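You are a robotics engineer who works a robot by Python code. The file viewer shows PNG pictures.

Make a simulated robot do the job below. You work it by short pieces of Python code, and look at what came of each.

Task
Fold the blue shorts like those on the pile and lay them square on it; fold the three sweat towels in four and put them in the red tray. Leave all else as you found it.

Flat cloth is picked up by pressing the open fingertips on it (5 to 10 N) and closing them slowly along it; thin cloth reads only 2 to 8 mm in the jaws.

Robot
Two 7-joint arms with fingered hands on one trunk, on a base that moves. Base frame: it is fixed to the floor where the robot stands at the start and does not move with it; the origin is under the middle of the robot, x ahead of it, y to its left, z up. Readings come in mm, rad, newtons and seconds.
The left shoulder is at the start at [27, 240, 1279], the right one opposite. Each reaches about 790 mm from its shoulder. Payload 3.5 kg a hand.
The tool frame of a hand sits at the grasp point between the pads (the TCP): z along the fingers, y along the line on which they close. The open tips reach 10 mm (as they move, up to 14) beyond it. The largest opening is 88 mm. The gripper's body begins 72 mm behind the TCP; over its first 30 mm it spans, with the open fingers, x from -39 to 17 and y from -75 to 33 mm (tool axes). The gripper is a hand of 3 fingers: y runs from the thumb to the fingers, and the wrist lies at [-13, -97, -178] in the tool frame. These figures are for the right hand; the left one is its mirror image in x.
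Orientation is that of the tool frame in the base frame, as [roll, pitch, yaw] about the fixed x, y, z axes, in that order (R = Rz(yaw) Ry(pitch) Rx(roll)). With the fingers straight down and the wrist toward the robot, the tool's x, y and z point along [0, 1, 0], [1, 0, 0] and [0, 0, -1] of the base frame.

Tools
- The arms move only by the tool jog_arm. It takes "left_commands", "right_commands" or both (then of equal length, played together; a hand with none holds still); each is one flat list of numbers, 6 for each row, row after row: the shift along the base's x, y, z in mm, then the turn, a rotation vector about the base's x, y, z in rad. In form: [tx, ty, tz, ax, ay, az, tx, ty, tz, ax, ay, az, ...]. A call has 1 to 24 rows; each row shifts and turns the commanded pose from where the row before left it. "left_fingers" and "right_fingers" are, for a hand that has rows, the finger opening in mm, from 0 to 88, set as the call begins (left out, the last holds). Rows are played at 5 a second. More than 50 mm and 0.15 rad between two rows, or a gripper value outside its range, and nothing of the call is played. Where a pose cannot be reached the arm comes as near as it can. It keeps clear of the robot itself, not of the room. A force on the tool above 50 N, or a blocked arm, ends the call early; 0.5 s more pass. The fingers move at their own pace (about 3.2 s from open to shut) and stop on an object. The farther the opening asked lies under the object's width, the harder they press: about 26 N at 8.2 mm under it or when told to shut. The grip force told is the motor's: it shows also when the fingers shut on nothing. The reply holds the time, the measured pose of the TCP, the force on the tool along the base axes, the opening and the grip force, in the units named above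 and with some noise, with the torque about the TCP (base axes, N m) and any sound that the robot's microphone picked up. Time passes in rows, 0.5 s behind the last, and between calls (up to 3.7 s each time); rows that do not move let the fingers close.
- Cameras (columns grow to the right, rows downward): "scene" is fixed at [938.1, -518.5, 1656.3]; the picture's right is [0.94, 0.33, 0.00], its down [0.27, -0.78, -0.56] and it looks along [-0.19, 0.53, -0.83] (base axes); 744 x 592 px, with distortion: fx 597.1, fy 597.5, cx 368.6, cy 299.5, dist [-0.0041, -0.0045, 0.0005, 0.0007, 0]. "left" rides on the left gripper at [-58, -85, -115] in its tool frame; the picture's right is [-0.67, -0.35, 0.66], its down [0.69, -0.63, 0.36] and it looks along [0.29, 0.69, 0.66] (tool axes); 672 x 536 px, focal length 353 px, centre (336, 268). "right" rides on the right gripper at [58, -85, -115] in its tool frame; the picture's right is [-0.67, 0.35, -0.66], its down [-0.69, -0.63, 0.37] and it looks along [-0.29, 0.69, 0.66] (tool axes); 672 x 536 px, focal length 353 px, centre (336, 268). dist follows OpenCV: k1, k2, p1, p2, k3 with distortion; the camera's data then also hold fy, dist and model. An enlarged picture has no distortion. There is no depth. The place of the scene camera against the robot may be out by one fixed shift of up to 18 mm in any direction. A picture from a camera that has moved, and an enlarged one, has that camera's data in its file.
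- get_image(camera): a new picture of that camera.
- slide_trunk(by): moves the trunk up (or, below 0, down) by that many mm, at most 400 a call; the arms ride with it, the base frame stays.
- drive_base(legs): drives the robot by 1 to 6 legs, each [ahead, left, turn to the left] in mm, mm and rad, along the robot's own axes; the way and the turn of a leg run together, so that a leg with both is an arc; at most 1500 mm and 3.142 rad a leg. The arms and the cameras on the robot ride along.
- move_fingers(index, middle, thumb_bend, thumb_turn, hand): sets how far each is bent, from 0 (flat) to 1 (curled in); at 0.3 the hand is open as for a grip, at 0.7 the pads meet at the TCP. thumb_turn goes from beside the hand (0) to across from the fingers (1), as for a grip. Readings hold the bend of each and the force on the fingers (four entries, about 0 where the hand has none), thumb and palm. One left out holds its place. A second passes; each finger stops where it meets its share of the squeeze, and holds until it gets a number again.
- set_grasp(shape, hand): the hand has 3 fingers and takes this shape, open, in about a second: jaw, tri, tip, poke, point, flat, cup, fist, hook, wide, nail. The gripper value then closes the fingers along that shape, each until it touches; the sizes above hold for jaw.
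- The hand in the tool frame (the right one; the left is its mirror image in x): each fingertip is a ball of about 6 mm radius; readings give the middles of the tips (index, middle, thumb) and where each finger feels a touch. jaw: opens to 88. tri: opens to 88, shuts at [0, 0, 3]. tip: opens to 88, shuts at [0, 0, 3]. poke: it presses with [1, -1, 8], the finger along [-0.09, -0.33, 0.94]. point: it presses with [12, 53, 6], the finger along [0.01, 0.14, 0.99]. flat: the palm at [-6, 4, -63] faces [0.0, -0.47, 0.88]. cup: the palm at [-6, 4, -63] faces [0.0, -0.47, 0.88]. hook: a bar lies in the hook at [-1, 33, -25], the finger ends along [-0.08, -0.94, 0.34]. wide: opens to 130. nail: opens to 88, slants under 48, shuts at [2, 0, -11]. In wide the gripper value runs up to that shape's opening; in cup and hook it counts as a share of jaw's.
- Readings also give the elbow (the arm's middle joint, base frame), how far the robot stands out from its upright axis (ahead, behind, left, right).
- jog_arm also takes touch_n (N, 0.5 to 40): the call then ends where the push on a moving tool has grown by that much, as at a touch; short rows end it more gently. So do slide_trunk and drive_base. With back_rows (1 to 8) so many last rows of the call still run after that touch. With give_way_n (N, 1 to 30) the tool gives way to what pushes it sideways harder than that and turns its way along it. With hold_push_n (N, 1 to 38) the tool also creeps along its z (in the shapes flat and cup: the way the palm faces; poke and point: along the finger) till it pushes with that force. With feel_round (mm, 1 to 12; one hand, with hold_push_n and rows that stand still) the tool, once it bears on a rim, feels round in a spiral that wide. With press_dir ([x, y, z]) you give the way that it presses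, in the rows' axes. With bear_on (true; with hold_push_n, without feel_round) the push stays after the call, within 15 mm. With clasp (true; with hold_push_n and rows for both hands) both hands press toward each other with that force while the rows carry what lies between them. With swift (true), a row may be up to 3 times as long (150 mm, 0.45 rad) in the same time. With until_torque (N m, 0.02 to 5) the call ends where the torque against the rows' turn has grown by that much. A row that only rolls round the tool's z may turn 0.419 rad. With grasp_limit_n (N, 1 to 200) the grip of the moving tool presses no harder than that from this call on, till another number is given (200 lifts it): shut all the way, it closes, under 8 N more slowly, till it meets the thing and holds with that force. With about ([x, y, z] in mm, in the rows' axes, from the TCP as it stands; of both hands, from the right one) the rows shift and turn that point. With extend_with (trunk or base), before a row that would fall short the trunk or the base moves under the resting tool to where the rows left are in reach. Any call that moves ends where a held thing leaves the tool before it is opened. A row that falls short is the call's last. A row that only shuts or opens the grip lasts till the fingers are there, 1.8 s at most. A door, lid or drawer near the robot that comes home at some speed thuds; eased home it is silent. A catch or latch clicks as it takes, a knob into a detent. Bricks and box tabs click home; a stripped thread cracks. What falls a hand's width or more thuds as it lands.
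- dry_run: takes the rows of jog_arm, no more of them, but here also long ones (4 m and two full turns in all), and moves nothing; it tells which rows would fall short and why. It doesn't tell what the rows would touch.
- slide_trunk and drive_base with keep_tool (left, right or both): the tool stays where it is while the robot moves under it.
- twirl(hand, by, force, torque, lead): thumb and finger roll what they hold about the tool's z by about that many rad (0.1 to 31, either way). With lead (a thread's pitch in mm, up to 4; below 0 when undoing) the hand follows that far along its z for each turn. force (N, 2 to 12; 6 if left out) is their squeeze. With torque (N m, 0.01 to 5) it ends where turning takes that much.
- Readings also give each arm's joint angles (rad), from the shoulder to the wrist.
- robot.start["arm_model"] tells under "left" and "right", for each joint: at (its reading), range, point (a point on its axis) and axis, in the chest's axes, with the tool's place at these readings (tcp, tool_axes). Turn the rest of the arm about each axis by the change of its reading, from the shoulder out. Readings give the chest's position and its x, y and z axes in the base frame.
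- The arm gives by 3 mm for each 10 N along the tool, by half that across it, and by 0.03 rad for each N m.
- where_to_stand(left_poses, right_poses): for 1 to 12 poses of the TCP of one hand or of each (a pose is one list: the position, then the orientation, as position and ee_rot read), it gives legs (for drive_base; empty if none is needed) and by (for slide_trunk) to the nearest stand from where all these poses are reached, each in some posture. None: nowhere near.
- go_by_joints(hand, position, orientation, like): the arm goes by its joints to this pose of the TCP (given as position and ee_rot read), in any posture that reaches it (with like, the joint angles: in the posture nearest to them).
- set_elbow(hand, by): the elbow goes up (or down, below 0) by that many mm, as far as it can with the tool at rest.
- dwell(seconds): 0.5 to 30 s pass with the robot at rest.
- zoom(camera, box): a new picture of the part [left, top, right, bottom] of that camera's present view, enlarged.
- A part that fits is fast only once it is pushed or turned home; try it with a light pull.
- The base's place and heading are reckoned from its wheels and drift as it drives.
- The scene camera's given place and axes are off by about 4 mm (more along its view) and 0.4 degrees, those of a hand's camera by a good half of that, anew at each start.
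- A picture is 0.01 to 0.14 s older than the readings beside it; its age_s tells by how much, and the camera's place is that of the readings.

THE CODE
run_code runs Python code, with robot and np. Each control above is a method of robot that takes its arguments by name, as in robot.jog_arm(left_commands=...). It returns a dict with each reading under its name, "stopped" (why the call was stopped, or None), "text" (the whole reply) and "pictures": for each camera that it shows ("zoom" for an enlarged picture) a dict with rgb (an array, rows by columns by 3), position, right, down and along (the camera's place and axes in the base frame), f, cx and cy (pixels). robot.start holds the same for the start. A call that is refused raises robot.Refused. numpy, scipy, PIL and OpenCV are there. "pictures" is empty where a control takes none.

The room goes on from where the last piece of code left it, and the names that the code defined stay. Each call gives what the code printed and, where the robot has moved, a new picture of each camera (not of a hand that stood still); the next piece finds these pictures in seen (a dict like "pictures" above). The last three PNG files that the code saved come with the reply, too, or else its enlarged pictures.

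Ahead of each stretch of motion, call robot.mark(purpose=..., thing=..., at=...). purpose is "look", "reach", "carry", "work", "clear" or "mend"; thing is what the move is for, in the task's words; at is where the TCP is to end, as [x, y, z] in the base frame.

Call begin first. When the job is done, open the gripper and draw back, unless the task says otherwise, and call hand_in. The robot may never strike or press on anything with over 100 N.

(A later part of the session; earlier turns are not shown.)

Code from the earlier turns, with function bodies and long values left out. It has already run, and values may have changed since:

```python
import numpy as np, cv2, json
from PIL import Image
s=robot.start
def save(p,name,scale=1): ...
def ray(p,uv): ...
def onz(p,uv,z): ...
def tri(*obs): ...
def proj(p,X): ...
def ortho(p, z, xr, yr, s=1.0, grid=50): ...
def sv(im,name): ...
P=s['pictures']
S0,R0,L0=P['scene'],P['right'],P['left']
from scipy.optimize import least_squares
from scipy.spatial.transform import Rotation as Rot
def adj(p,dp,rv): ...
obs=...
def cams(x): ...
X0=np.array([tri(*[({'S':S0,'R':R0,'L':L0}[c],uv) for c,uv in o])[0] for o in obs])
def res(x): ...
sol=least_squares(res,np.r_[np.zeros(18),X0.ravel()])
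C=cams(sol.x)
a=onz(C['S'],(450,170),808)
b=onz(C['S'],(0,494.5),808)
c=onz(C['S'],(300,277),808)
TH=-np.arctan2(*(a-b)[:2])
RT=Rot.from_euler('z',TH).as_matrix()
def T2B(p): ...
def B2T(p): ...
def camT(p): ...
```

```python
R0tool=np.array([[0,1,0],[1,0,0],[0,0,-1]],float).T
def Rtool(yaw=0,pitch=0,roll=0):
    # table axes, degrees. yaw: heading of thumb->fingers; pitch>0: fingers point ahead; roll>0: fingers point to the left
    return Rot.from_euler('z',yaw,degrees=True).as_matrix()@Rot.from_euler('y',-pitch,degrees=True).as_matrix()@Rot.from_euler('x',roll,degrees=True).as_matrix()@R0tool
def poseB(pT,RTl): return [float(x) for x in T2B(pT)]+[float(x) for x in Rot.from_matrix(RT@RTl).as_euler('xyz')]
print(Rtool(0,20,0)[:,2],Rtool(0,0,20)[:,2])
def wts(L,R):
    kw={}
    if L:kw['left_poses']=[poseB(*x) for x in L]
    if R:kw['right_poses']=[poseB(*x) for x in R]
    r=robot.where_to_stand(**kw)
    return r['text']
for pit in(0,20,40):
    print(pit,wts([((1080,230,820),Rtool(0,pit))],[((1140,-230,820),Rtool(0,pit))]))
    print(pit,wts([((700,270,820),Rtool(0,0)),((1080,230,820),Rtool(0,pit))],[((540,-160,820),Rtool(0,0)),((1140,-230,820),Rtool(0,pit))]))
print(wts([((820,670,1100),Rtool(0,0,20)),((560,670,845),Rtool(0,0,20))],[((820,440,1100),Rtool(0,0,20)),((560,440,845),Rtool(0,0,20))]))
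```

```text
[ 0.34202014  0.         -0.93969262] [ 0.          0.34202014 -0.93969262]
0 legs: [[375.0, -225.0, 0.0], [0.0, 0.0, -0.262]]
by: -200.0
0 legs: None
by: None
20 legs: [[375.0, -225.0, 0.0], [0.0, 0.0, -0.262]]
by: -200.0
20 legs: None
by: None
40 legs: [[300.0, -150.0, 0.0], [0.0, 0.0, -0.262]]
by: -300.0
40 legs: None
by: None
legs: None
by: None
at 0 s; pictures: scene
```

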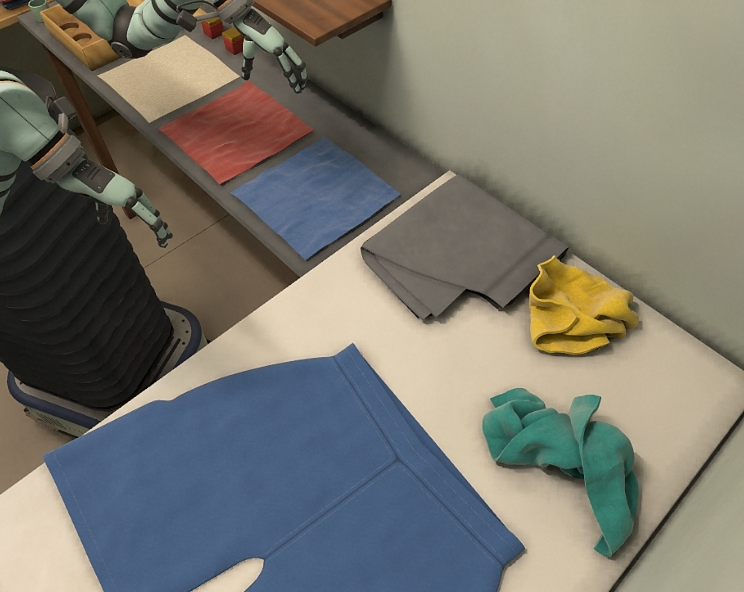

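```python
z1=robot.zoom(camera='scene',box=[0,200,300,460])
z2=robot.zoom(camera='scene',box=[0,0,200,160])
z3=robot.zoom(camera='right',box=[240,150,440,290])
save(z1['pictures']['zoom'],'z1.png',1.3);save(z2['pictures']['zoom'],'z2.png',1.3);save(z3['pictures']['zoom'],'z3.png',1.5)
```

```text
at 0 s; pictures: z1.png, z2.png, z3.png
```

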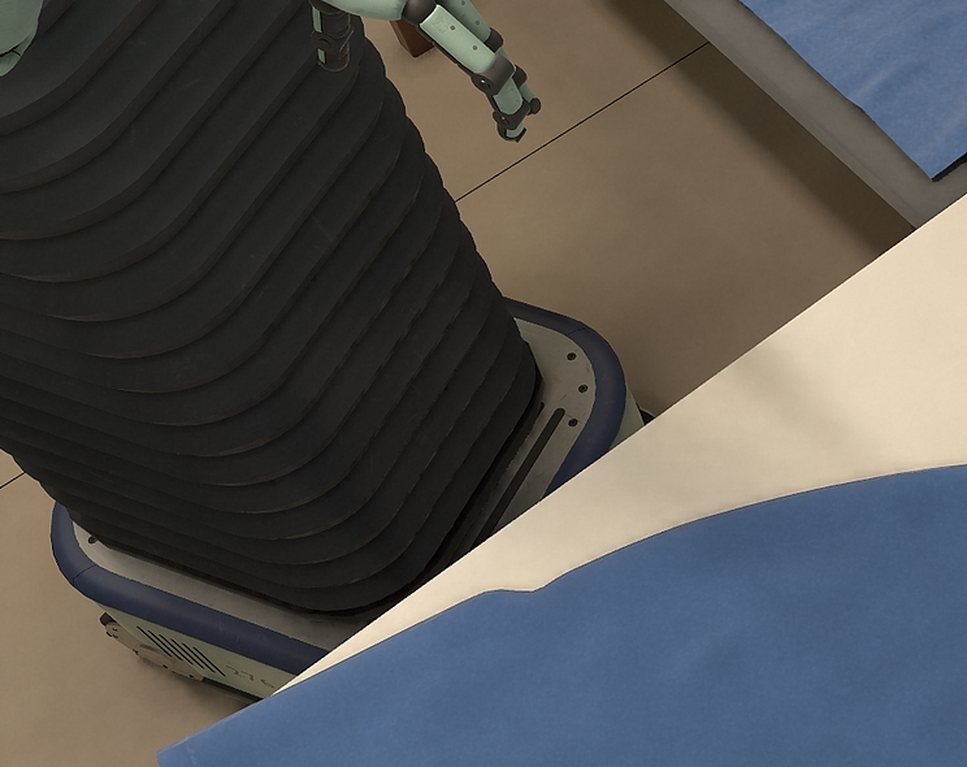

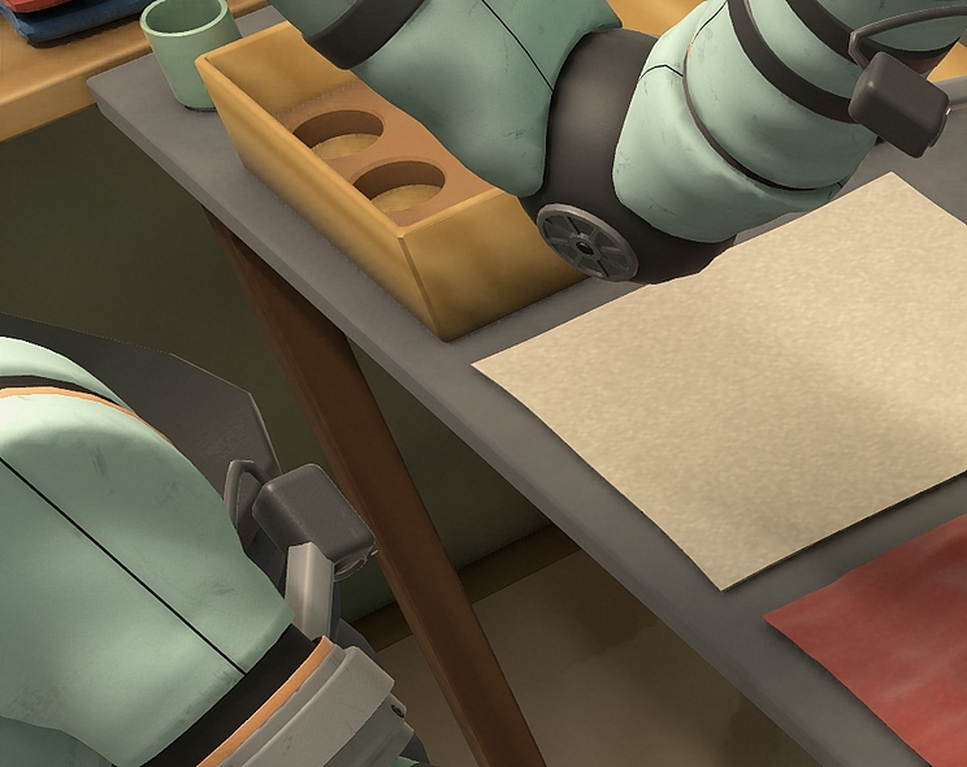

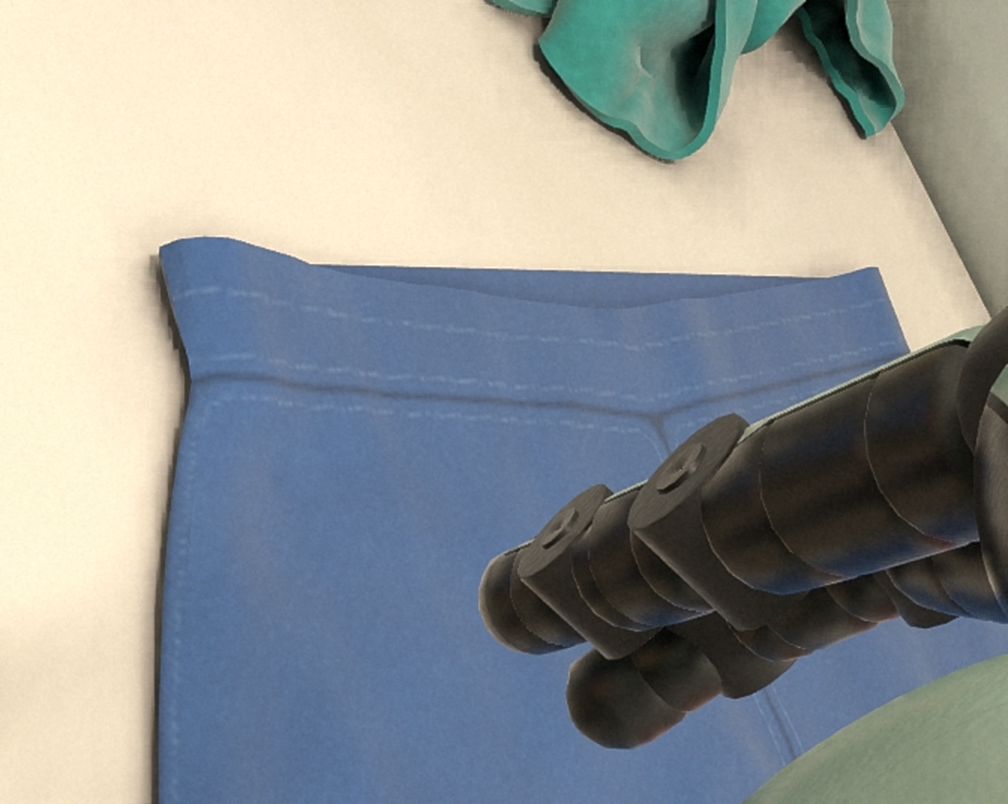

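```python
ims=[ortho(C['S'],z,(-400,400),(-400,400),0.6) for z in(200,260,320)]
ims2=[ortho(C['S'],z,(-400,400),(-400,400),0.6) for z in(500,700,850)]
sv(np.vstack([np.hstack(ims),np.hstack(ims2)]),'o1.png')
AM=s['arm_model']
def fk(side,q):
    m=AM[side];R=np.eye(3);t=np.zeros(3);pts=[];axs=[]
    for i in range(7):
        p=np.array(m['point'][i]);a=np.array(m['axis'][i]);a=a/np.linalg.norm(a)
        pts.append(R@p+t);axs.append(R@a)
        th=q[i]-m['at'][i]
        K=np.array([[0,-a[2],a[1]],[a[2],0,-a[0]],[-a[1],a[0],0]])
        Ri=np.eye(3)+np.sin(th)*K+(1-np.cos(th))*K@K
        t=t+R@(p-Ri@p);R=R@Ri
    return R@np.array(m['tcp'])+t,R@np.array(m['tool_axes']).T,np.array(pts),np.array(axs)
for sd in('left','right'):
    p,R,pts,axs=fk(sd,np.zeros(7));print(p.round(),R.round(2),pts.round(),axs.round(2),sep='\n')
# shelf corner
print(tri((C['S'],(316,39)),(C['L'],(155,410))))
for z in(1000,1100,1200,1300):print(z,B2T(onz(C['S'],(316,39),z)).round(),B2T(onz(C['S'],(390,0),z)).round(),B2T(onz(C['S'],(253,0),z)).round())
```

```text
[   9.  227. -786.]
[[-0.   0.8 -0.6]
 [ 1.   0.   0. ]
 [ 0.  -0.6 -0.8]]
[[  37.  172.    1.]
 [  37.  240.    1.]
 [  38.  240.  -89.]
 [  67.  240. -300.]
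 [  38.  240. -391.]
 [  39.  240. -586.]
 [  39.  240. -641.]]
[[ 0.   -0.96 -0.3 ]
 [ 1.    0.    0.  ]
 [-0.   -0.    1.  ]
 [ 0.   -1.   -0.  ]
 [-0.   -0.    1.  ]
 [-0.   -0.87  0.5 ]
 [-0.   -0.    1.  ]]
[   9. -228. -786.]
[[-0.   0.8 -0.6]
 [ 1.   0.   0. ]
 [ 0.  -0.6 -0.8]]
[[  37. -174.    1.]
 [  37. -241.    1.]
 [  38. -241.  -89.]
 [  67. -241. -300.]
 [  38. -241. -392.]
 [  39. -241. -586.]
 [  39. -241. -641.]]
[[-0.   -0.96  0.29]
 [-1.   -0.   -0.  ]
 [ 0.    0.   -1.  ]
 [ 0.   -1.   -0.  ]
 [ 0.    0.   -1.  ]
 [ 0.   -0.87 -0.5 ]
 [ 0.    0.   -1.  ]]
(array([ 524.6,  376.1, 1056. ]), [1.4, 1.4])
1000 [ 225.  630. 1000.] [ 224.  834. 1000.] [  28.  627. 1000.]
1100 [ 352.  531. 1100.] [ 351.  704. 1100.] [ 184.  528. 1100.]
1200 [ 478.  431. 1200.] [ 477.  574. 1200.] [ 339.  429. 1200.]
1300 [ 604.  331. 1300.] [ 604.  444. 1300.] [ 495.  330. 1300.]
at 0 s; pictures: o1.png
```

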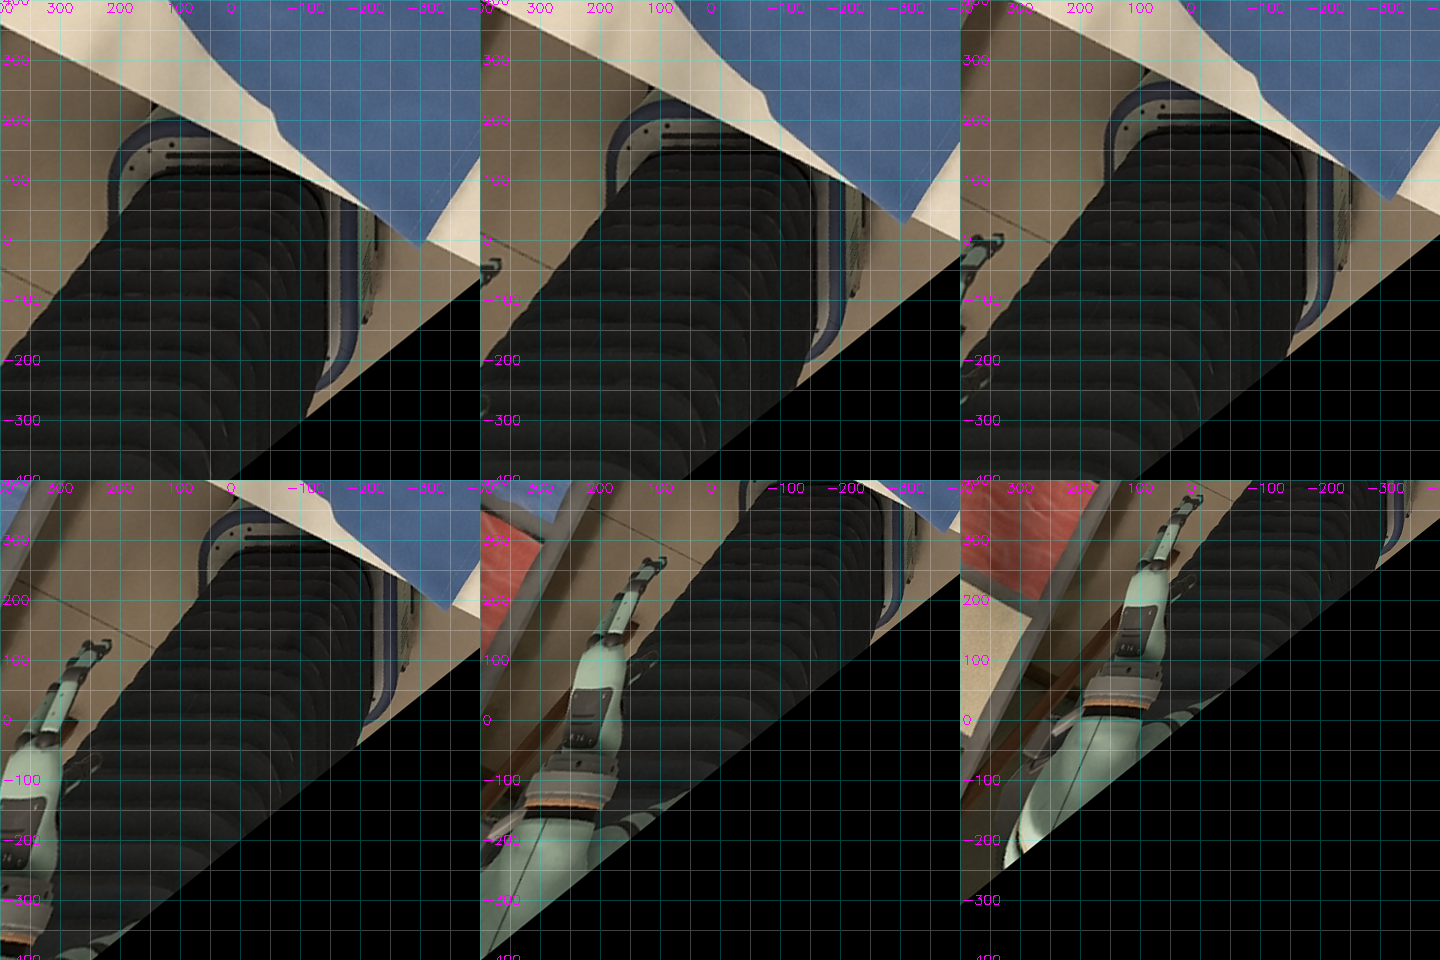

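```python
LIM={sd:np.array(AM[sd]['range']) for sd in AM}
def ik(side,p,R,q0,qref=None,it=60,w=0.05):
    q=np.array(q0,float);lo,hi=LIM[side][:,0]+0.03,LIM[side][:,1]-0.03
    for k in range(it):
        pp,RR,pts,axs=fk(side,q)
        e=np.r_[(p-pp)/300,Rot.from_matrix(R@RR.T).as_rotvec()]
        J=np.vstack([np.cross(axs,pp-pts).T/300,axs.T])
        Ji=J.T@np.linalg.inv(J@J.T+1e-3*np.eye(6))
        dq=Ji@e
        if qref is not None and k<it-15: dq+=(np.eye(7)-Ji@J)@(w*(qref-q))
        elif np.linalg.norm(e)<1e-3:break
        n=np.abs(dq).max()
        if n>0.4:dq*=0.4/n
        q=np.clip(q+dq,lo,hi)
    pp,RR,pts,axs=fk(side,q)
    return q,np.linalg.norm(p-pp),np.linalg.norm(Rot.from_matrix(R@RR.T).as_rotvec()),pts
CH0=np.array([-18.7,0.8,1277.8])-np.array([1.5,2.4,0]);CA0=np.array(s['chest axes']).T
def chestT(stand):
    u,v,h,dz=stand;Rz=Rot.from_euler('z',h,degrees=True).as_matrix()
    return np.array([u,v,dz])+Rz@CH0,Rz@CA0
def simpath(side,stand,poses,q0=None,show=True):
    c,Rc=chestT(stand);q=np.array(AM[side]['at'] if q0 is None else q0);out=[]
    for p,R in poses:
        q,ep,er,pts=ik(side,Rc.T@(np.array(p,float)-c),Rc.T@R,q)
        m=np.minimum(q-LIM[side][:,0],LIM[side][:,1]-q)
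        if show:print(side,np.round(p),'err',round(ep),round(er,2),'q',q.round(2),'m',m.min().round(2),m.argmin()+1,'elb',(Rc@pts[3]+c).round(),'wr',(Rc@pts[5]+c).round())
        out.append((ep,er,m.min()))
    return q,np.array(out)
for stand in[(280,50,-3,-60),(320,50,-3,-60),(300,50,0,-100)]:
    print(stand)
    simpath('left',stand,[((735,255,900),Rtool(-7)),((735,255,818),Rtool(-7)),((600,270,900),Rtool(-7)),((700,260,990),Rtool(-7)),((900,235,840),Rtool(-7))])
    simpath('right',stand,[((570,-150,900),Rtool(-7)),((570,-150,818),Rtool(-7)),((530,-140,950),Rtool(-7,20)),((700,-160,1100),Rtool(-7,10)),((950,-190,840),Rtool(-7))])
```

```text
(280, 50, -3, -60)
left [735 255 900] err 0 0.0 q [ 0.21  0.27 -0.08  2.05  0.81 -1.87  0.78] m 0.47 4 elb [402. 356. 937.] wr [ 640.  279. 1078.]
left [735 255 818] err 0 0.0 q [ 0.12  0.29 -0.17  1.86  0.62 -1.5   0.65] m 0.65 4 elb [373. 364. 932.] wr [640. 279. 996.]
left [600 270 900] err 1 0.0 q [-0.2   0.28 -0.09  2.48  0.81 -1.92  0.8 ] m 0.03 4 elb [271. 371. 930.] wr [ 506.  295. 1077.]
left [700 260 990] err 0 0.0 q [ 0.32  0.18  0.06  2.3   1.18 -2.5   1.08] m 0.22 4 elb [432. 329. 943.] wr [ 605.  284. 1168.]
left [900 235 840] err 0 0.0 q [ 0.67  0.29 -0.18  1.14  0.64 -1.27  0.54] m 0.69 2 elb [ 527.  330. 1004.] wr [ 805.  259. 1018.]
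right [ 570 -150  900] err 5 0.01 q [-0.18  0.15 -0.35  2.48  0.51 -2.03  1.02] m 0.03 4 elb [ 244. -225.  920.] wr [ 475. -150. 1074.]
right [ 570 -150  818] err 0 0.0 q [-0.24  0.32 -0.46  2.28  0.31 -1.61  1.05] m 0.23 4 elb [ 219. -272.  933.] wr [ 472. -151.  996.]
right [ 530 -140  950] err 107 0.27 q [-0.55  0.28 -0.6   2.48 -0.11 -1.46  0.89] m 0.03 4 elb [ 128. -243.  961.] wr [ 385. -126. 1013.]
right [ 700 -160 1100] err 0 0.0 q [ 0.68 -0.37  0.21  2.35  0.58 -2.63  0.79] m 0.03 2 elb [ 470.  -77. 1002.] wr [ 573. -157. 1258.]
right [ 950 -190  840] err 0 0.0 q [ 1.09  0.18 -0.14  0.35  0.43 -0.86  0.51] m 0.31 4 elb [ 577. -199. 1101.] wr [ 852. -191. 1018.]
(320, 50, -3, -60)
left [735 255 900] err 0 0.0 q [ 0.1   0.26 -0.09  2.19  0.81 -1.92  0.81] m 0.32 4 elb [407. 356. 929.] wr [ 640.  279. 1078.]
left [735 255 818] err 0 0.0 q [ 0.01  0.29 -0.18  2.    0.6  -1.52  0.67] m 0.51 4 elb [376. 368. 927.] wr [640. 279. 996.]
left [600 270 900] err 40 0.12 q [-0.35  0.28 -0.11  2.48  0.76 -1.86  0.76] m 0.03 4 elb [263. 368. 939.] wr [ 519.  299. 1049.]
left [700 260 990] err 0 0.0 q [ 0.24  0.09  0.08  2.44  1.24 -2.66  1.13] m 0.07 4 elb [445. 305. 930.] wr [ 605.  284. 1168.]
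left [900 235 840] err 0 0.0 q [ 0.53  0.28 -0.17  1.38  0.64 -1.39  0.61] m 0.69 2 elb [532. 340. 978.] wr [ 805.  259. 1018.]
right [ 570 -150  900] err 42 0.12 q [-0.34  0.16 -0.41  2.48  0.42 -1.97  0.98] m 0.03 4 elb [ 235. -224.  930.] wr [ 486. -148. 1047.]
right [ 570 -150  818] err 0 0.0 q [-0.38  0.34 -0.49  2.37  0.22 -1.55  1.03] m 0.15 4 elb [ 216. -271.  945.] wr [ 472. -151.  996.]
right [ 530 -140  950] err 148 0.36 q [-0.82  0.35 -0.65  2.48 -0.3  -1.23  0.85] m 0.03 4 elb [  97. -244. 1017.] wr [ 358. -126.  993.]
right [ 700 -160 1100] err 12 0.03 q [ 0.63 -0.37  0.16  2.48  0.71 -2.83  0.91] m 0.03 4 elb [500. -78. 994.] wr [ 576. -161. 1258.]
right [ 950 -190  840] err 0 0.0 q [ 0.81  0.25 -0.25  0.91  0.52 -1.18  0.72] m 0.65 2 elb [ 569. -238. 1032.] wr [ 852. -191. 1018.]
(300, 50, 0, -100)
left [735 255 900] err 0 0.0 q [ 0.28  0.22 -0.08  2.14  0.92 -2.1   0.88] m 0.38 4 elb [425. 347. 900.] wr [ 640.  279. 1078.]
left [735 255 818] err 0 0.0 q [ 0.15  0.28 -0.18  1.99  0.7  -1.68  0.72] m 0.52 4 elb [385. 363. 892.] wr [640. 279. 996.]
left [600 270 900] err 35 0.12 q [-0.12  0.21 -0.08  2.48  0.98 -2.22  0.91] m 0.03 4 elb [300. 349. 882.] wr [ 525.  298. 1053.]
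left [700 260 990] err 0 0.0 q [ 0.44  0.29 -0.01  2.35  1.6  -2.83  1.53] m 0.03 6 elb [472. 362. 925.] wr [ 605.  284. 1168.]
left [900 235 840] err 0 0.0 q [ 0.68  0.27 -0.2   1.29  0.7  -1.44  0.62] m 0.67 2 elb [534. 337. 964.] wr [ 805.  259. 1018.]
right [ 570 -150  900] err 63 0.21 q [-0.26 -0.02 -0.29  2.48  0.54 -2.25  0.96] m 0.03 4 elb [ 258. -178.  881.] wr [ 501. -141. 1031.]
right [ 570 -150  818] err 0 0.0 q [-0.35  0.25 -0.39  2.47  0.34 -1.75  1.01] m 0.04 4 elb [ 223. -254.  896.] wr [ 472. -151.  996.]
right [ 530 -140  950] err 221 0.56 q [-0.86  0.36 -0.64  2.48 -0.22 -1.41  0.83] m 0.03 4 elb [  84. -255.  986.] wr [ 339. -127.  951.]
right [ 700 -160 1100] err 42 0.13 q [ 0.92 -0.37  0.4   2.46  0.54 -2.83  0.73] m 0.03 6 elb [ 537.  -57. 1005.] wr [ 571. -174. 1265.]
right [ 950 -190  840] err 0 0.0 q [ 0.83  0.23 -0.03  0.97  0.47 -1.32  0.66] m 0.63 2 elb [ 567. -222.  996.] wr [ 852. -191. 1018.]
at 0 s; pictures: none, as the robot has not moved
```

```python
st1=(130,50,-5,-70);st2=(330,50,-5,-70)
qL,_=simpath('left',st1,[((735,255,900),Rtool(-7)),((735,255,818),Rtool(-7)),((570,274,860),Rtool(-7,-5)),((590,272,930),Rtool(-7,-5))])
qR,_=simpath('right',st1,[((570,-150,900),Rtool(-7)),((570,-150,818),Rtool(-7)),((405,-131,860),Rtool(-7,-5)),((450,-136,990),Rtool(-7,-5))])
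qL,_=simpath('left',st2,[((790,272,930),Rtool(-7,-5)),((900,240,840),Rtool(-7))],qL)
qR,_=simpath('right',st2,[((650,-136,990),Rtool(-7,-5)),((970,-200,840),Rtool(-7))],qR)
for st3 in[(320,-170,25,-70),(320,-120,20,-70)]:
    print(st3)
    q3L,_=simpath('left',st3,[((780,60,920),Rtool(30)),((734,9,900),Rtool(60)),((734,9,820),Rtool(70)),((734,9,820),Rtool(83)),((734,9,960),Rtool(60)),((734,60,1120),Rtool(40))],qL)
    q3R,_=simpath('right',st3,[((937,-100,900),Rtool(40)),((937,-14,820),Rtool(83)),((937,-14,960),Rtool(70)),((850,-100,1120),Rtool(40))],qR)
for st4 in[(300,110,25,-70),(300,110,25,0),(300,110,35,-30)]:
    print(st4)
    simpath('left',st4,[((700,500,1120),Rtool(20,20,10)),((810,666,1110),Rtool(10,25,25)),((700,666,960),Rtool(10,10,25)),((565,666,850),Rtool(10,0,25))])
    simpath('right',st4,[((700,300,1120),Rtool(20,20,10)),((810,461,1110),Rtool(10,25,25)),((700,461,960),Rtool(10,10,25)),((565,461,850),Rtool(10,0,25))])
```

```text
left [735 255 900] err 0 0.0 q [ 0.61  0.34 -0.05  1.44  0.77 -1.6   0.63] m 0.74 2 elb [375. 345. 989.] wr [ 640.  279. 1078.]
left [735 255 818] err 0 0.0 q [ 0.56  0.33 -0.12  1.26  0.65 -1.29  0.52] m 0.73 2 elb [361. 343. 976.] wr [640. 279. 996.]
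left [570 274 860] err 0 0.0 q [ 0.14  0.31 -0.03  2.03  0.86 -1.88  0.77] m 0.48 4 elb [240. 368. 925.] wr [ 491.  296. 1046.]
left [590 272 930] err 0 0.0 q [ 0.31  0.28  0.05  2.07  1.06 -2.22  0.93] m 0.44 4 elb [292. 353. 939.] wr [ 511.  294. 1116.]
right [ 570 -150  900] err 0 0.0 q [ 0.31  0.09 -0.21  2.    0.6  -1.99  0.99] m 0.49 2 elb [ 238. -218.  926.] wr [ 472. -151. 1078.]
right [ 570 -150  818] err 0 0.0 q [ 0.23  0.2  -0.33  1.83  0.45 -1.62  0.96] m 0.6 2 elb [ 212. -246.  921.] wr [ 472. -151.  996.]
right [ 405 -131  860] err 0 0.0 q [-0.19  0.12 -0.43  2.41  0.48 -2.03  1.05] m 0.11 4 elb [  83. -214.  909.] wr [ 323. -134. 1046.]
right [ 450 -136  990] err 8 0.02 q [ 0.23 -0.37 -0.11  2.48  0.75 -2.83  1.06] m 0.03 6 elb [213. -85. 938.] wr [ 368. -142. 1174.]
left [790 272 930] err 0 0.0 q [ 0.31  0.28  0.05  2.07  1.06 -2.22  0.93] m 0.44 4 elb [492. 353. 939.] wr [ 711.  294. 1116.]
left [900 240 840] err 0 0.0 q [ 0.46  0.3  -0.11  1.49  0.66 -1.47  0.62] m 0.7 2 elb [535. 343. 959.] wr [ 805.  264. 1018.]
right [ 650 -136  990] err 8 0.02 q [ 0.23 -0.37 -0.11  2.48  0.75 -2.83  1.06] m 0.03 6 elb [413. -85. 938.] wr [ 568. -142. 1174.]
right [ 970 -200  840] err 0 0.0 q [ 0.91  0.25 -0.31  0.77  0.58 -1.11  0.68] m 0.65 2 elb [ 589. -239. 1046.] wr [ 872. -201. 1018.]
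(320, -170, 25, -70)
left [780  60 920] err 0 0.0 q [ 0.62 -0.17 -0.32  1.55  0.33 -1.93  1.18] m 0.23 2 elb [433.  57. 973.] wr [ 690.   23. 1098.]
left [734   9 900] err 0 0.0 q [ 0.51 -0.37 -0.43  1.51  0.07 -2.23  1.83] m 0.03 2 elb [415. -10. 969.] wr [ 675.  -68. 1078.]
left [734   9 820] err 0 0.0 q [ 0.5  -0.35 -0.45  1.24 -0.02 -2.07  2.06] m 0.05 2 elb [412.  -6. 966.] wr [689. -78. 998.]
left [734   9 820] err 1 0.0 q [ 0.6  -0.37 -0.42  1.11  0.11 -2.24  2.4 ] m 0.03 2 elb [434.  -6. 982.] wr [710. -85. 998.]
left [734   9 960] err 0 0.0 q [ 0.62 -0.37 -0.41  1.59  0.3  -2.53  1.97] m 0.03 2 elb [439.  -5. 986.] wr [ 675.  -68. 1138.]
left [ 734   60 1120] err 32 0.07 q [ 0.98 -0.37  0.02  1.8   0.56 -2.83  1.54] m 0.03 6 elb [ 502.   12. 1052.] wr [ 653.   29. 1296.]
right [ 937 -100  900] err 0 0.0 q [ 0.68  0.37 -0.23  1.39  0.9  -1.52  0.54] m 0.77 2 elb [ 667. -360. 1003.] wr [ 871. -172. 1078.]
right [937 -14 820] err 2 0.0 q [ 1.16  0.17 -0.3   0.19  1.46 -1.09 -0.9 ] m 0.16 4 elb [ 701. -238. 1106.] wr [ 936. -113.  998.]
right [937 -14 960] err 1027 1.77 q [ 2.94  2.54  1.93  0.06  2.83 -2.83 -2.41] m 0.03 1 elb [ 520. -631. 1116.] wr [ 597. -893. 1028.]
right [ 850 -100 1120] err 911 2.05 q [ 2.94  2.54  1.96  0.06  2.83 -2.83 -1.98] m 0.03 1 elb [ 521. -631. 1116.] wr [ 598. -893. 1028.]
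(320, -120, 20, -70)
left [780  60 920] err 0 0.0 q [ 0.56 -0.22 -0.34  1.61  0.26 -2.    1.27] m 0.18 2 elb [440.  78. 966.] wr [ 690.   23. 1098.]
left [734   9 900] err 1 0.0 q [ 0.5  -0.37 -0.49  1.51  0.16 -2.38  2.04] m 0.03 2 elb [427.  29. 969.] wr [ 675.  -68. 1077.]
left [734   9 820] err 0 0.0 q [ 0.5  -0.35 -0.51  1.24  0.08 -2.2   2.26] m 0.05 2 elb [426.  33. 967.] wr [689. -78. 998.]
left [734   9 820] err 2 0.0 q [ 0.6  -0.37 -0.48  1.1   0.25 -2.39  2.62] m 0.03 2 elb [447.  32. 983.] wr [710. -84. 997.]
left [734   9 960] err 2 0.0 q [ 0.62 -0.37 -0.47  1.59  0.46 -2.74  2.26] m 0.03 2 elb [452.  33. 986.] wr [ 675.  -68. 1137.]
left [ 734   60 1120] err 70 0.16 q [ 0.95 -0.37  0.    1.85  0.41 -2.83  1.56] m 0.03 6 elb [ 512.   46. 1045.] wr [ 658.   52. 1293.]
right [ 937 -100  900] err 0 0.0 q [ 0.68  0.38 -0.23  1.39  0.97 -1.51  0.45] m 0.78 2 elb [ 651. -342. 1005.] wr [ 871. -172. 1078.]
right [937 -14 820] err 1 0.0 q [ 1.16  0.17 -0.29  0.19  1.48 -1.15 -0.96] m 0.16 4 elb [ 692. -219. 1106.] wr [ 936. -112.  998.]
right [937 -14 960] err 1020 1.79 q [ 2.94  2.54  1.89  0.06  2.83 -2.83 -2.71] m 0.03 1 elb [ 478. -597. 1116.] wr [ 533. -865. 1028.]
right [ 850 -100 1120] err 906 2.01 q [ 2.94  2.54  1.96  0.06  2.83 -2.83 -2.06] m 0.03 1 elb [ 480. -596. 1116.] wr [ 534. -864. 1028.]
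(300, 110, 25, -70)
left [ 700  500 1120] err 0 0.0 q [ 0.76  0.27 -0.12  2.07  0.83 -2.24  1.02] m 0.45 4 elb [ 411.  475. 1014.] wr [ 564.  431. 1254.]
left [ 810  666 1110] err 0 0.0 q [ 0.96  0.6  -0.29  1.35  0.62 -1.25  0.46] m 1.01 2 elb [ 407.  553. 1096.] wr [ 665.  576. 1220.]
left [700 666 960] err 0 0.0 q [ 0.59  0.68 -0.28  1.6   0.7  -1.37  0.47] m 0.91 4 elb [ 314.  560. 1026.] wr [ 589.  582. 1107.]
left [565 666 850] err 0 0.0 q [ 0.19  0.8  -0.25  1.8   0.7  -1.29  0.44] m 0.72 4 elb [ 196.  553. 1001.] wr [ 481.  587. 1017.]
right [ 700  300 1120] err 0 0.0 q [ 0.69 -0.32 -0.39  2.12  0.36 -2.34  1.3 ] m 0.08 2 elb [527.  88. 993.] wr [ 574.  208. 1249.]
right [ 810  461 1110] err 0 0.0 q [ 1.09 -0.13 -0.44  1.3   0.18 -1.52  1.58] m 0.27 2 elb [ 615.  103. 1074.] wr [ 674.  349. 1210.]
right [700 461 960] err 0 0.0 q [ 0.75 -0.27 -0.6   1.36  0.12 -1.57  1.74] m 0.13 2 elb [ 541.   89. 1000.] wr [ 594.  354. 1097.]
right [565 461 850] err 0 0.0 q [ 0.47 -0.37 -0.87  1.29  0.01 -1.54  1.96] m 0.03 2 elb [468.  75. 965.] wr [ 485.  359. 1006.]
(300, 110, 25, 0)
left [ 700  500 1120] err 0 0.0 q [ 0.58  0.27 -0.19  2.06  0.62 -1.96  0.9 ] m 0.45 4 elb [ 367.  465. 1046.] wr [ 564.  431. 1254.]
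left [ 810  666 1110] err 0 0.0 q [ 0.86  0.57 -0.32  1.31  0.48 -1.09  0.46] m 0.97 2 elb [ 393.  544. 1134.] wr [ 665.  576. 1220.]
left [700 666 960] err 0 0.0 q [ 0.52  0.63 -0.34  1.48  0.54 -1.15  0.44] m 1.03 4 elb [ 305.  545. 1077.] wr [ 589.  582. 1107.]
left [565 666 850] err 0 0.0 q [ 0.18  0.74 -0.35  1.61  0.52 -1.06  0.41] m 0.9 4 elb [ 200.  539. 1056.] wr [ 481.  587. 1017.]
right [ 700  300 1120] err 0 0.0 q [ 0.5  -0.19 -0.52  2.11  0.25 -2.08  1.29] m 0.21 2 elb [ 517.   38. 1025.] wr [ 574.  208. 1249.]
right [ 810  461 1110] err 0 0.0 q [ 0.96 -0.14 -0.5   1.25  0.04 -1.35  1.59] m 0.26 2 elb [ 599.   90. 1112.] wr [ 674.  349. 1210.]
right [700 461 960] err 0 0.0 q [ 0.67 -0.27 -0.65  1.22 -0.03 -1.34  1.74] m 0.13 2 elb [ 528.   78. 1055.] wr [ 594.  354. 1097.]
right [565 461 850] err 0 0.0 q [ 0.46 -0.37 -0.89  1.06 -0.14 -1.28  2.  ] m 0.03 2 elb [ 465.   73. 1034.] wr [ 485.  359. 1006.]
(300, 110, 35, -30)
left [ 700  500 1120] err 0 0.0 q [ 0.78  0.2  -0.3   1.9   0.67 -1.93  0.9 ] m 0.6 2 elb [ 363.  466. 1051.] wr [ 564.  431. 1254.]
left [ 810  666 1110] err 0 0.0 q [ 1.11  0.41 -0.46  1.06  0.52 -0.99  0.4 ] m 0.81 2 elb [ 392.  524. 1149.] wr [ 665.  576. 1220.]
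left [700 666 960] err 0 0.0 q [ 0.76  0.51 -0.49  1.33  0.6  -1.15  0.38] m 0.91 2 elb [ 307.  534. 1072.] wr [ 589.  582. 1107.]
left [565 666 850] err 0 0.0 q [ 0.42  0.67 -0.5   1.54  0.61 -1.12  0.35] m 0.97 4 elb [ 199.  531. 1034.] wr [ 481.  587. 1017.]
right [ 700  300 1120] err 0 0.0 q [ 0.51 -0.21 -0.38  2.26  0.27 -2.3   1.3 ] m 0.19 2 elb [528.  79. 997.] wr [ 574.  208. 1249.]
right [ 810  461 1110] err 0 0.0 q [ 0.88 -0.01 -0.39  1.5   0.11 -1.57  1.59] m 0.39 2 elb [ 623.  106. 1065.] wr [ 674.  349. 1210.]
right [700 461 960] err 0 0.0 q [ 0.59 -0.16 -0.55  1.48  0.03 -1.56  1.76] m 0.24 2 elb [ 547.   86. 1007.] wr [ 594.  354. 1097.]
right [565 461 850] err 0 0.0 q [ 0.36 -0.29 -0.77  1.33 -0.13 -1.47  1.98] m 0.11 2 elb [473.  73. 985.] wr [ 485.  359. 1006.]
at 0 s; pictures: none, as the robot has not moved
```

```python
z1=robot.zoom(camera='scene',box=[240,0,420,140])
z2=robot.zoom(camera='left',box=[40,370,250,536])
Z1=z1['pictures']['zoom'];Z2=z2['pictures']['zoom']
save(Z1,'z1.png');save(Z2,'z2.png')
print(Z1['rgb'].shape,Z2['rgb'].shape)
```

```text
(590, 744, 3) (536, 672, 3)
at 0 s; pictures: z1.png, z2.png
```

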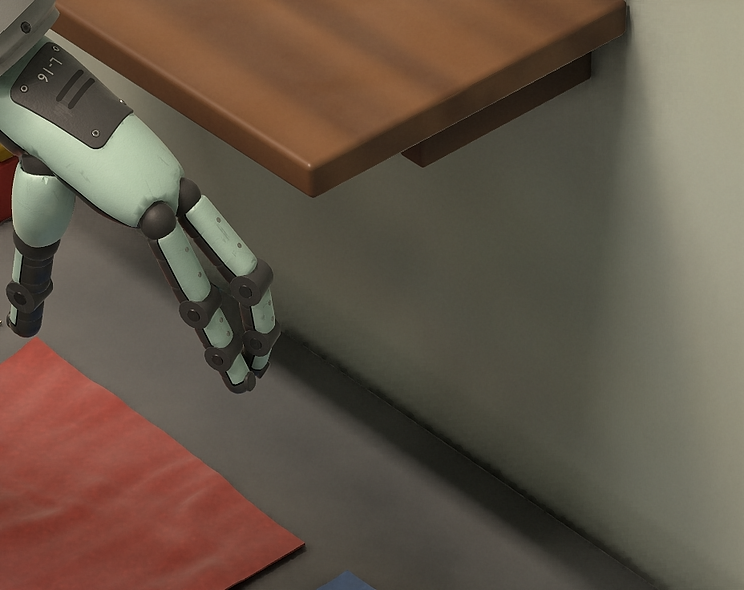

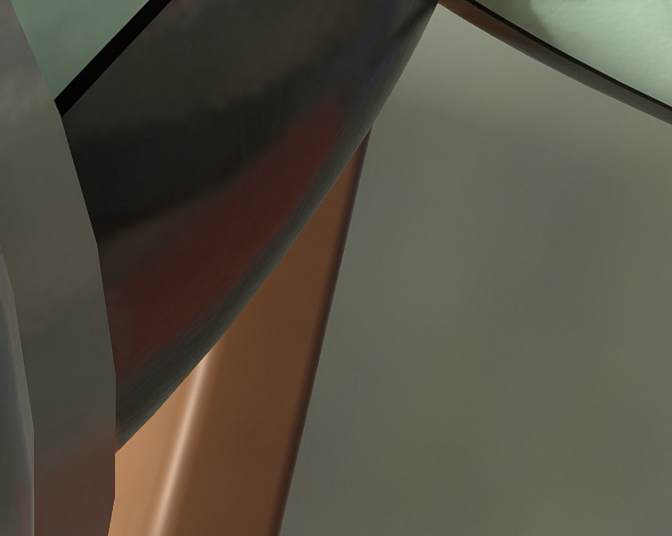

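```python
xs=sol.x
def SC(p): return camT(adj(p,xs[0:3],xs[3:6]))
def LC0(p): return camT(adj(p,xs[12:15],xs[15:18]))
def isect_u(p1,uv1,p2,uv2):
    o1,d1=ray(p1,uv1);o2,d2=ray(p2,uv2)
    t=np.linalg.solve(np.array([d1[1:],-d2[1:]]).T,(o2-o1)[1:]);return (o1+t[0]*d1).round(),(o2+t[1]*d2).round()
print('bottom',isect_u(SC(Z1),(314,197),LC0(Z2),(325,330)))
print('top',isect_u(SC(Z1),(312,165),LC0(Z2),(182,440)))
o,d=ray(SC(Z1),(628,35));print(o+d*(720-o[1])/d[1])
o,d=ray(SC(Z1),(591,78));print(o+d*(720-o[1])/d[1])
ST=SC(S0)
for uv in[(353.5,343.5),(335,357),(300,360),(250,370),(200,386),(172,401),(155,401),(100,427),(43.5,456),(75,527),(399,461),(264,561),(525.5,550)]:
    print(uv,onz(ST,uv,812).round(1))
```

```text
bottom (array([ 321.,  553., 1063.]), array([ 270.,  553., 1063.]))
top (array([ 322.,  553., 1078.]), array([ 258.,  553., 1078.]))
[ 340.68918237  720.         1076.75001348]
[ 318.28522501  720.         1047.41082379]
(353.5, 343.5) [695.1 290.5 812. ]
(335, 357) [693.  251.2 812. ]
(300, 360) [657.8 206.1 812. ]
(250, 370) [616.3 135.8 812. ]
(200, 386) [584.5  60.9 812. ]
(172, 401) [575.9  14.3 812. ]
(155, 401) [557.6  -5.  812. ]
(100, 427) [536.9 -89.2 812. ]
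(43.5, 456) [ 520. -173.  812.]
(75, 527) [ 644.6 -188.5  812. ]
(399, 461) [887.7 203.5 812. ]
(264, 561) [859.5 -25.5 812. ]
(525.5, 550) [1092.8  240.2  812. ]
at 0 s; pictures: none, as the robot has not moved
```

```python
last=dict(s)
def upd(r):
    for k,v in r.items():
        if k not in('pictures',): last[k]=v
    return r
def standT():
    x,y,h=last['robot x, y, heading'];p=B2T([x,y,0]);return p[0],p[1],np.degrees(h-TH)
def leg_to(u,v,h,frm=None):
    u0,v0,h0=frm or standT();th=np.radians(h-h0);a=np.radians(h0)
    d=np.array([[np.cos(a),np.sin(a)],[-np.sin(a),np.cos(a)]])@np.array([u-u0,v-v0])
    if abs(th)>1e-4:
        V=np.array([[np.sin(th),-(1-np.cos(th))],[1-np.cos(th),np.sin(th)]])/th;d=np.linalg.solve(V,d)
    return [float(d[0]),float(d[1]),float(th)]
def cur(side):
    return B2T(last[side+'_position']),RT.T@Rot.from_euler('xyz',last[side+'_ee_rot']).as_matrix()
def ypr(R):
    e=Rot.from_matrix(R@R0tool.T).as_euler('ZYX',degrees=True);return np.array([e[0],-e[1],e[2]]).round(1)
def st(r=None):
    if r is not None:
        upd(r);print('stopped:',r['stopped'],'t',r.get('t'))
    print('stand',np.round(standT(),1),'chest',B2T(last['chest position']).round())
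    for sd in('left','right'):
        p,R=cur(sd)
        print(sd,p.round(1),ypr(R),'F',B2T(last[sd+'_ft_force']).round(1),'gap',last[sd+'_finger_gap'],'grip',last[sd+'_grip_force'],'ff',last[sd+'_finger forces'],'elb',B2T(last[sd+'_elbow']).round(),'q',np.round(last[sd+'_joint angles'],2))
def mark(purpose,thing,pT): robot.mark(purpose=purpose,thing=thing,at=[round(float(x)) for x in T2B(pT)])
lg=leg_to(125,50,-6);print(lg)
mark('reach','blue shorts',(735,255,820))
r=robot.drive_base(legs=[lg]);st(r)
r=robot.slide_trunk(by=-70);st(r);print(r['text'])
```

```text
[133.04852347112057, 24.12833845215079, -0.573810996900538]
stopped: None t 2.2
stand [123.7  48.4  -6. ] chest [ 104.   48. 1278.]
left [ 642.7  254.9 1029.8] [-6.2  0.  -0.1] F [ 0.4 -0.4 -0.5] gap 87.6 grip 0.1 ff [0.0, 0.0, 0.0, 0.0, 0.1, 0.0] elb [ 334.  342. 1027.] q [ 0.44  0.3   0.06  1.96  0.98 -2.12  0.9 ]
right [ 567.5 -115.7 1043.8] [-6.2 -0.   0.1] F [-0.1  1.1  0.1] gap 87.6 grip 0.1 ff [0.0, 0.0, 0.0, 0.1, 0.0, 0.0] elb [ 271. -155. 1018.] q [ 0.47 -0.13 -0.15  2.04  0.63 -2.33  1.04]
stopped: None t 3.6
stand [123.7  48.4  -6. ] chest [ 122.   46. 1207.]
left [644.2 254.5 959.9] [-6.2 -0.1 -0.1] F [ 0.  -0.9 -0.3] gap 87.6 grip 0.0 ff [0.0, 0.1, 0.0, 0.0, 0.0, 0.0] elb [342. 350. 953.] q [ 0.46  0.34  0.06  2.03  1.04 -2.17  0.96]
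right [ 569.5 -115.7  973.9] [-6.2 -0.1  0.1] F [-0.2 -0.4 -0.9] gap 87.6 grip 0.2 ff [0.1, 0.0, 0.0, 0.1, 0.1, 0.0] elb [ 308. -256.  960.] q [ 0.59  0.23 -0.38  2.12  1.04 -2.45  1.55]
t: 3.6
left_position: [689.7, -64.2, 959.9]
left_ee_rot: [-3.14, 0.002, 0.993]
left_ft_force: [-0.4, -0.8, -0.3]
left_ft_torque: [0.05, -0.06, 0.01]
left_finger_gap: 87.6
left_grip_force: 0.0
left_shape: jaw
left_bend: [0.3, 0.3, 0.3, 0.97]
left_finger forces: [0.0, 0.1, 0.0, 0.0, 0.0, 0.0]
left_fingertips: [[-5.5, 48.9, 1.8], [8.9, 50.1, 2.7], [0.1, -50.2, 0.6]]
left_joint angles: [0.461, 0.335, 0.058, 2.028, 1.037, -2.173, 0.965]
left_elbow: [463.0, 158.0, 953.0]
right_position: [455.7, -360.7, 973.9]
right_ee_rot: [-3.14, -0.002, 0.993]
right_ft_force: [-0.4, -0.3, -0.9]
right_ft_torque: [0.08, -0.33, -0.32]
right_finger_gap: 87.6
right_grip_force: 0.2
right_shape: jaw
right_bend: [0.3, 0.3, 0.3, 0.97]
right_finger forces: [0.1, 0.0, 0.0, 0.1, 0.1, 0.0]
right_fingertips: [[4.7, 49.4, 2.1], [-9.0, 50.2, 2.8], [-0.4, -49.4, 1.2]]
right_joint angles: [0.588, 0.234, -0.375, 2.115, 1.044, -2.454, 1.546]
right_elbow: [159.0, -368.0, 960.0]
trunk travel left (down, up): [-283.0, 172.0]
robot x, y, heading: [132.2, -12.7, -0.574]
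stands out: [560.0, 250.0, 390.0, 340.0]
chest position: [129.7, -13.9, 1206.8]
chest axes: [[0.8349, -0.5441, -0.0825], [0.546, 0.8378, -0.0007], [0.0695, -0.0445, 0.9966]]
at 4 s; pictures: scene, right, left
```

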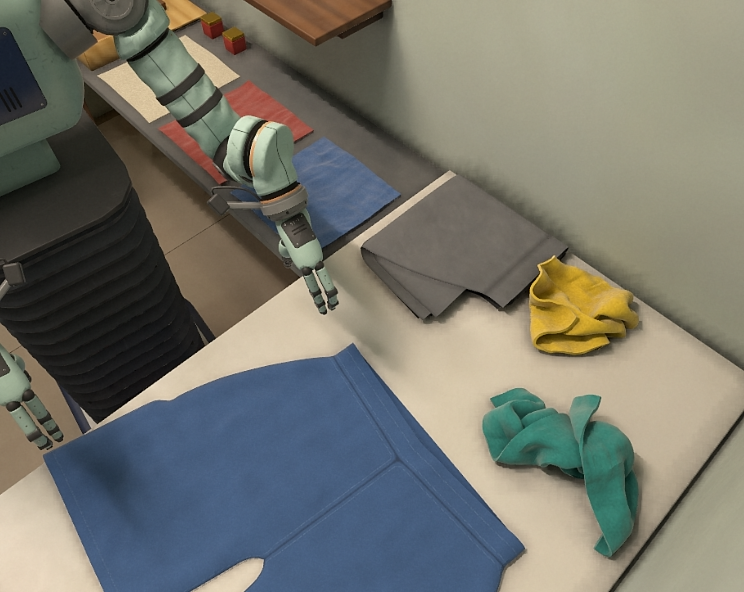

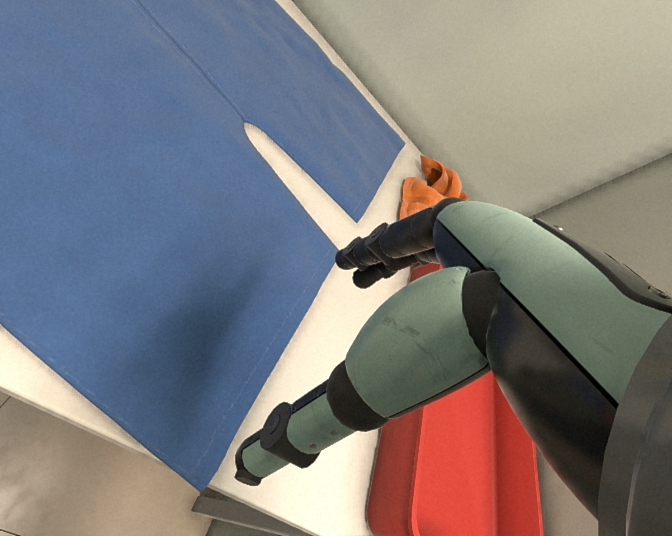

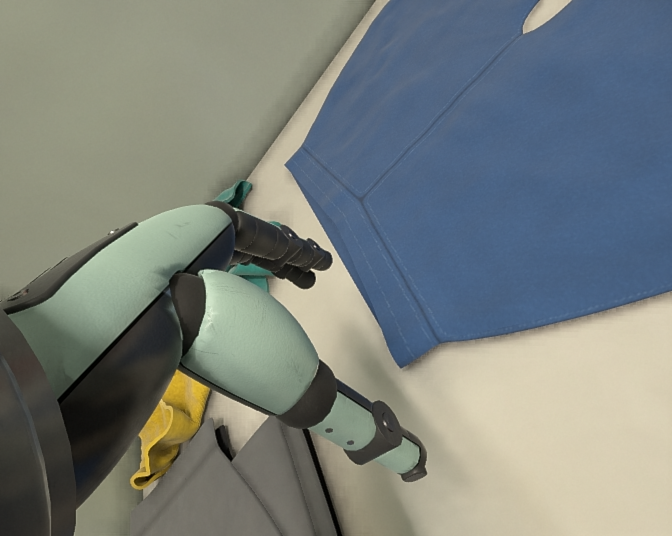

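```python
S1,R1,L1=seen['scene'],seen['right'],seen['left']
sv(ortho(camT(R1),808,(350,1300),(-650,300),1.1),'o1.png')
sv(ortho(camT(L1),811,(500,1300),(-200,600),1.1),'o2.png')
z=robot.zoom(camera='right',box=[150,410,400,536]);ZR=z['pictures']['zoom'];save(ZR,'z1.png',1.5)
```

```text
at 4 s; pictures: o1.png, o2.png, z1.png
```

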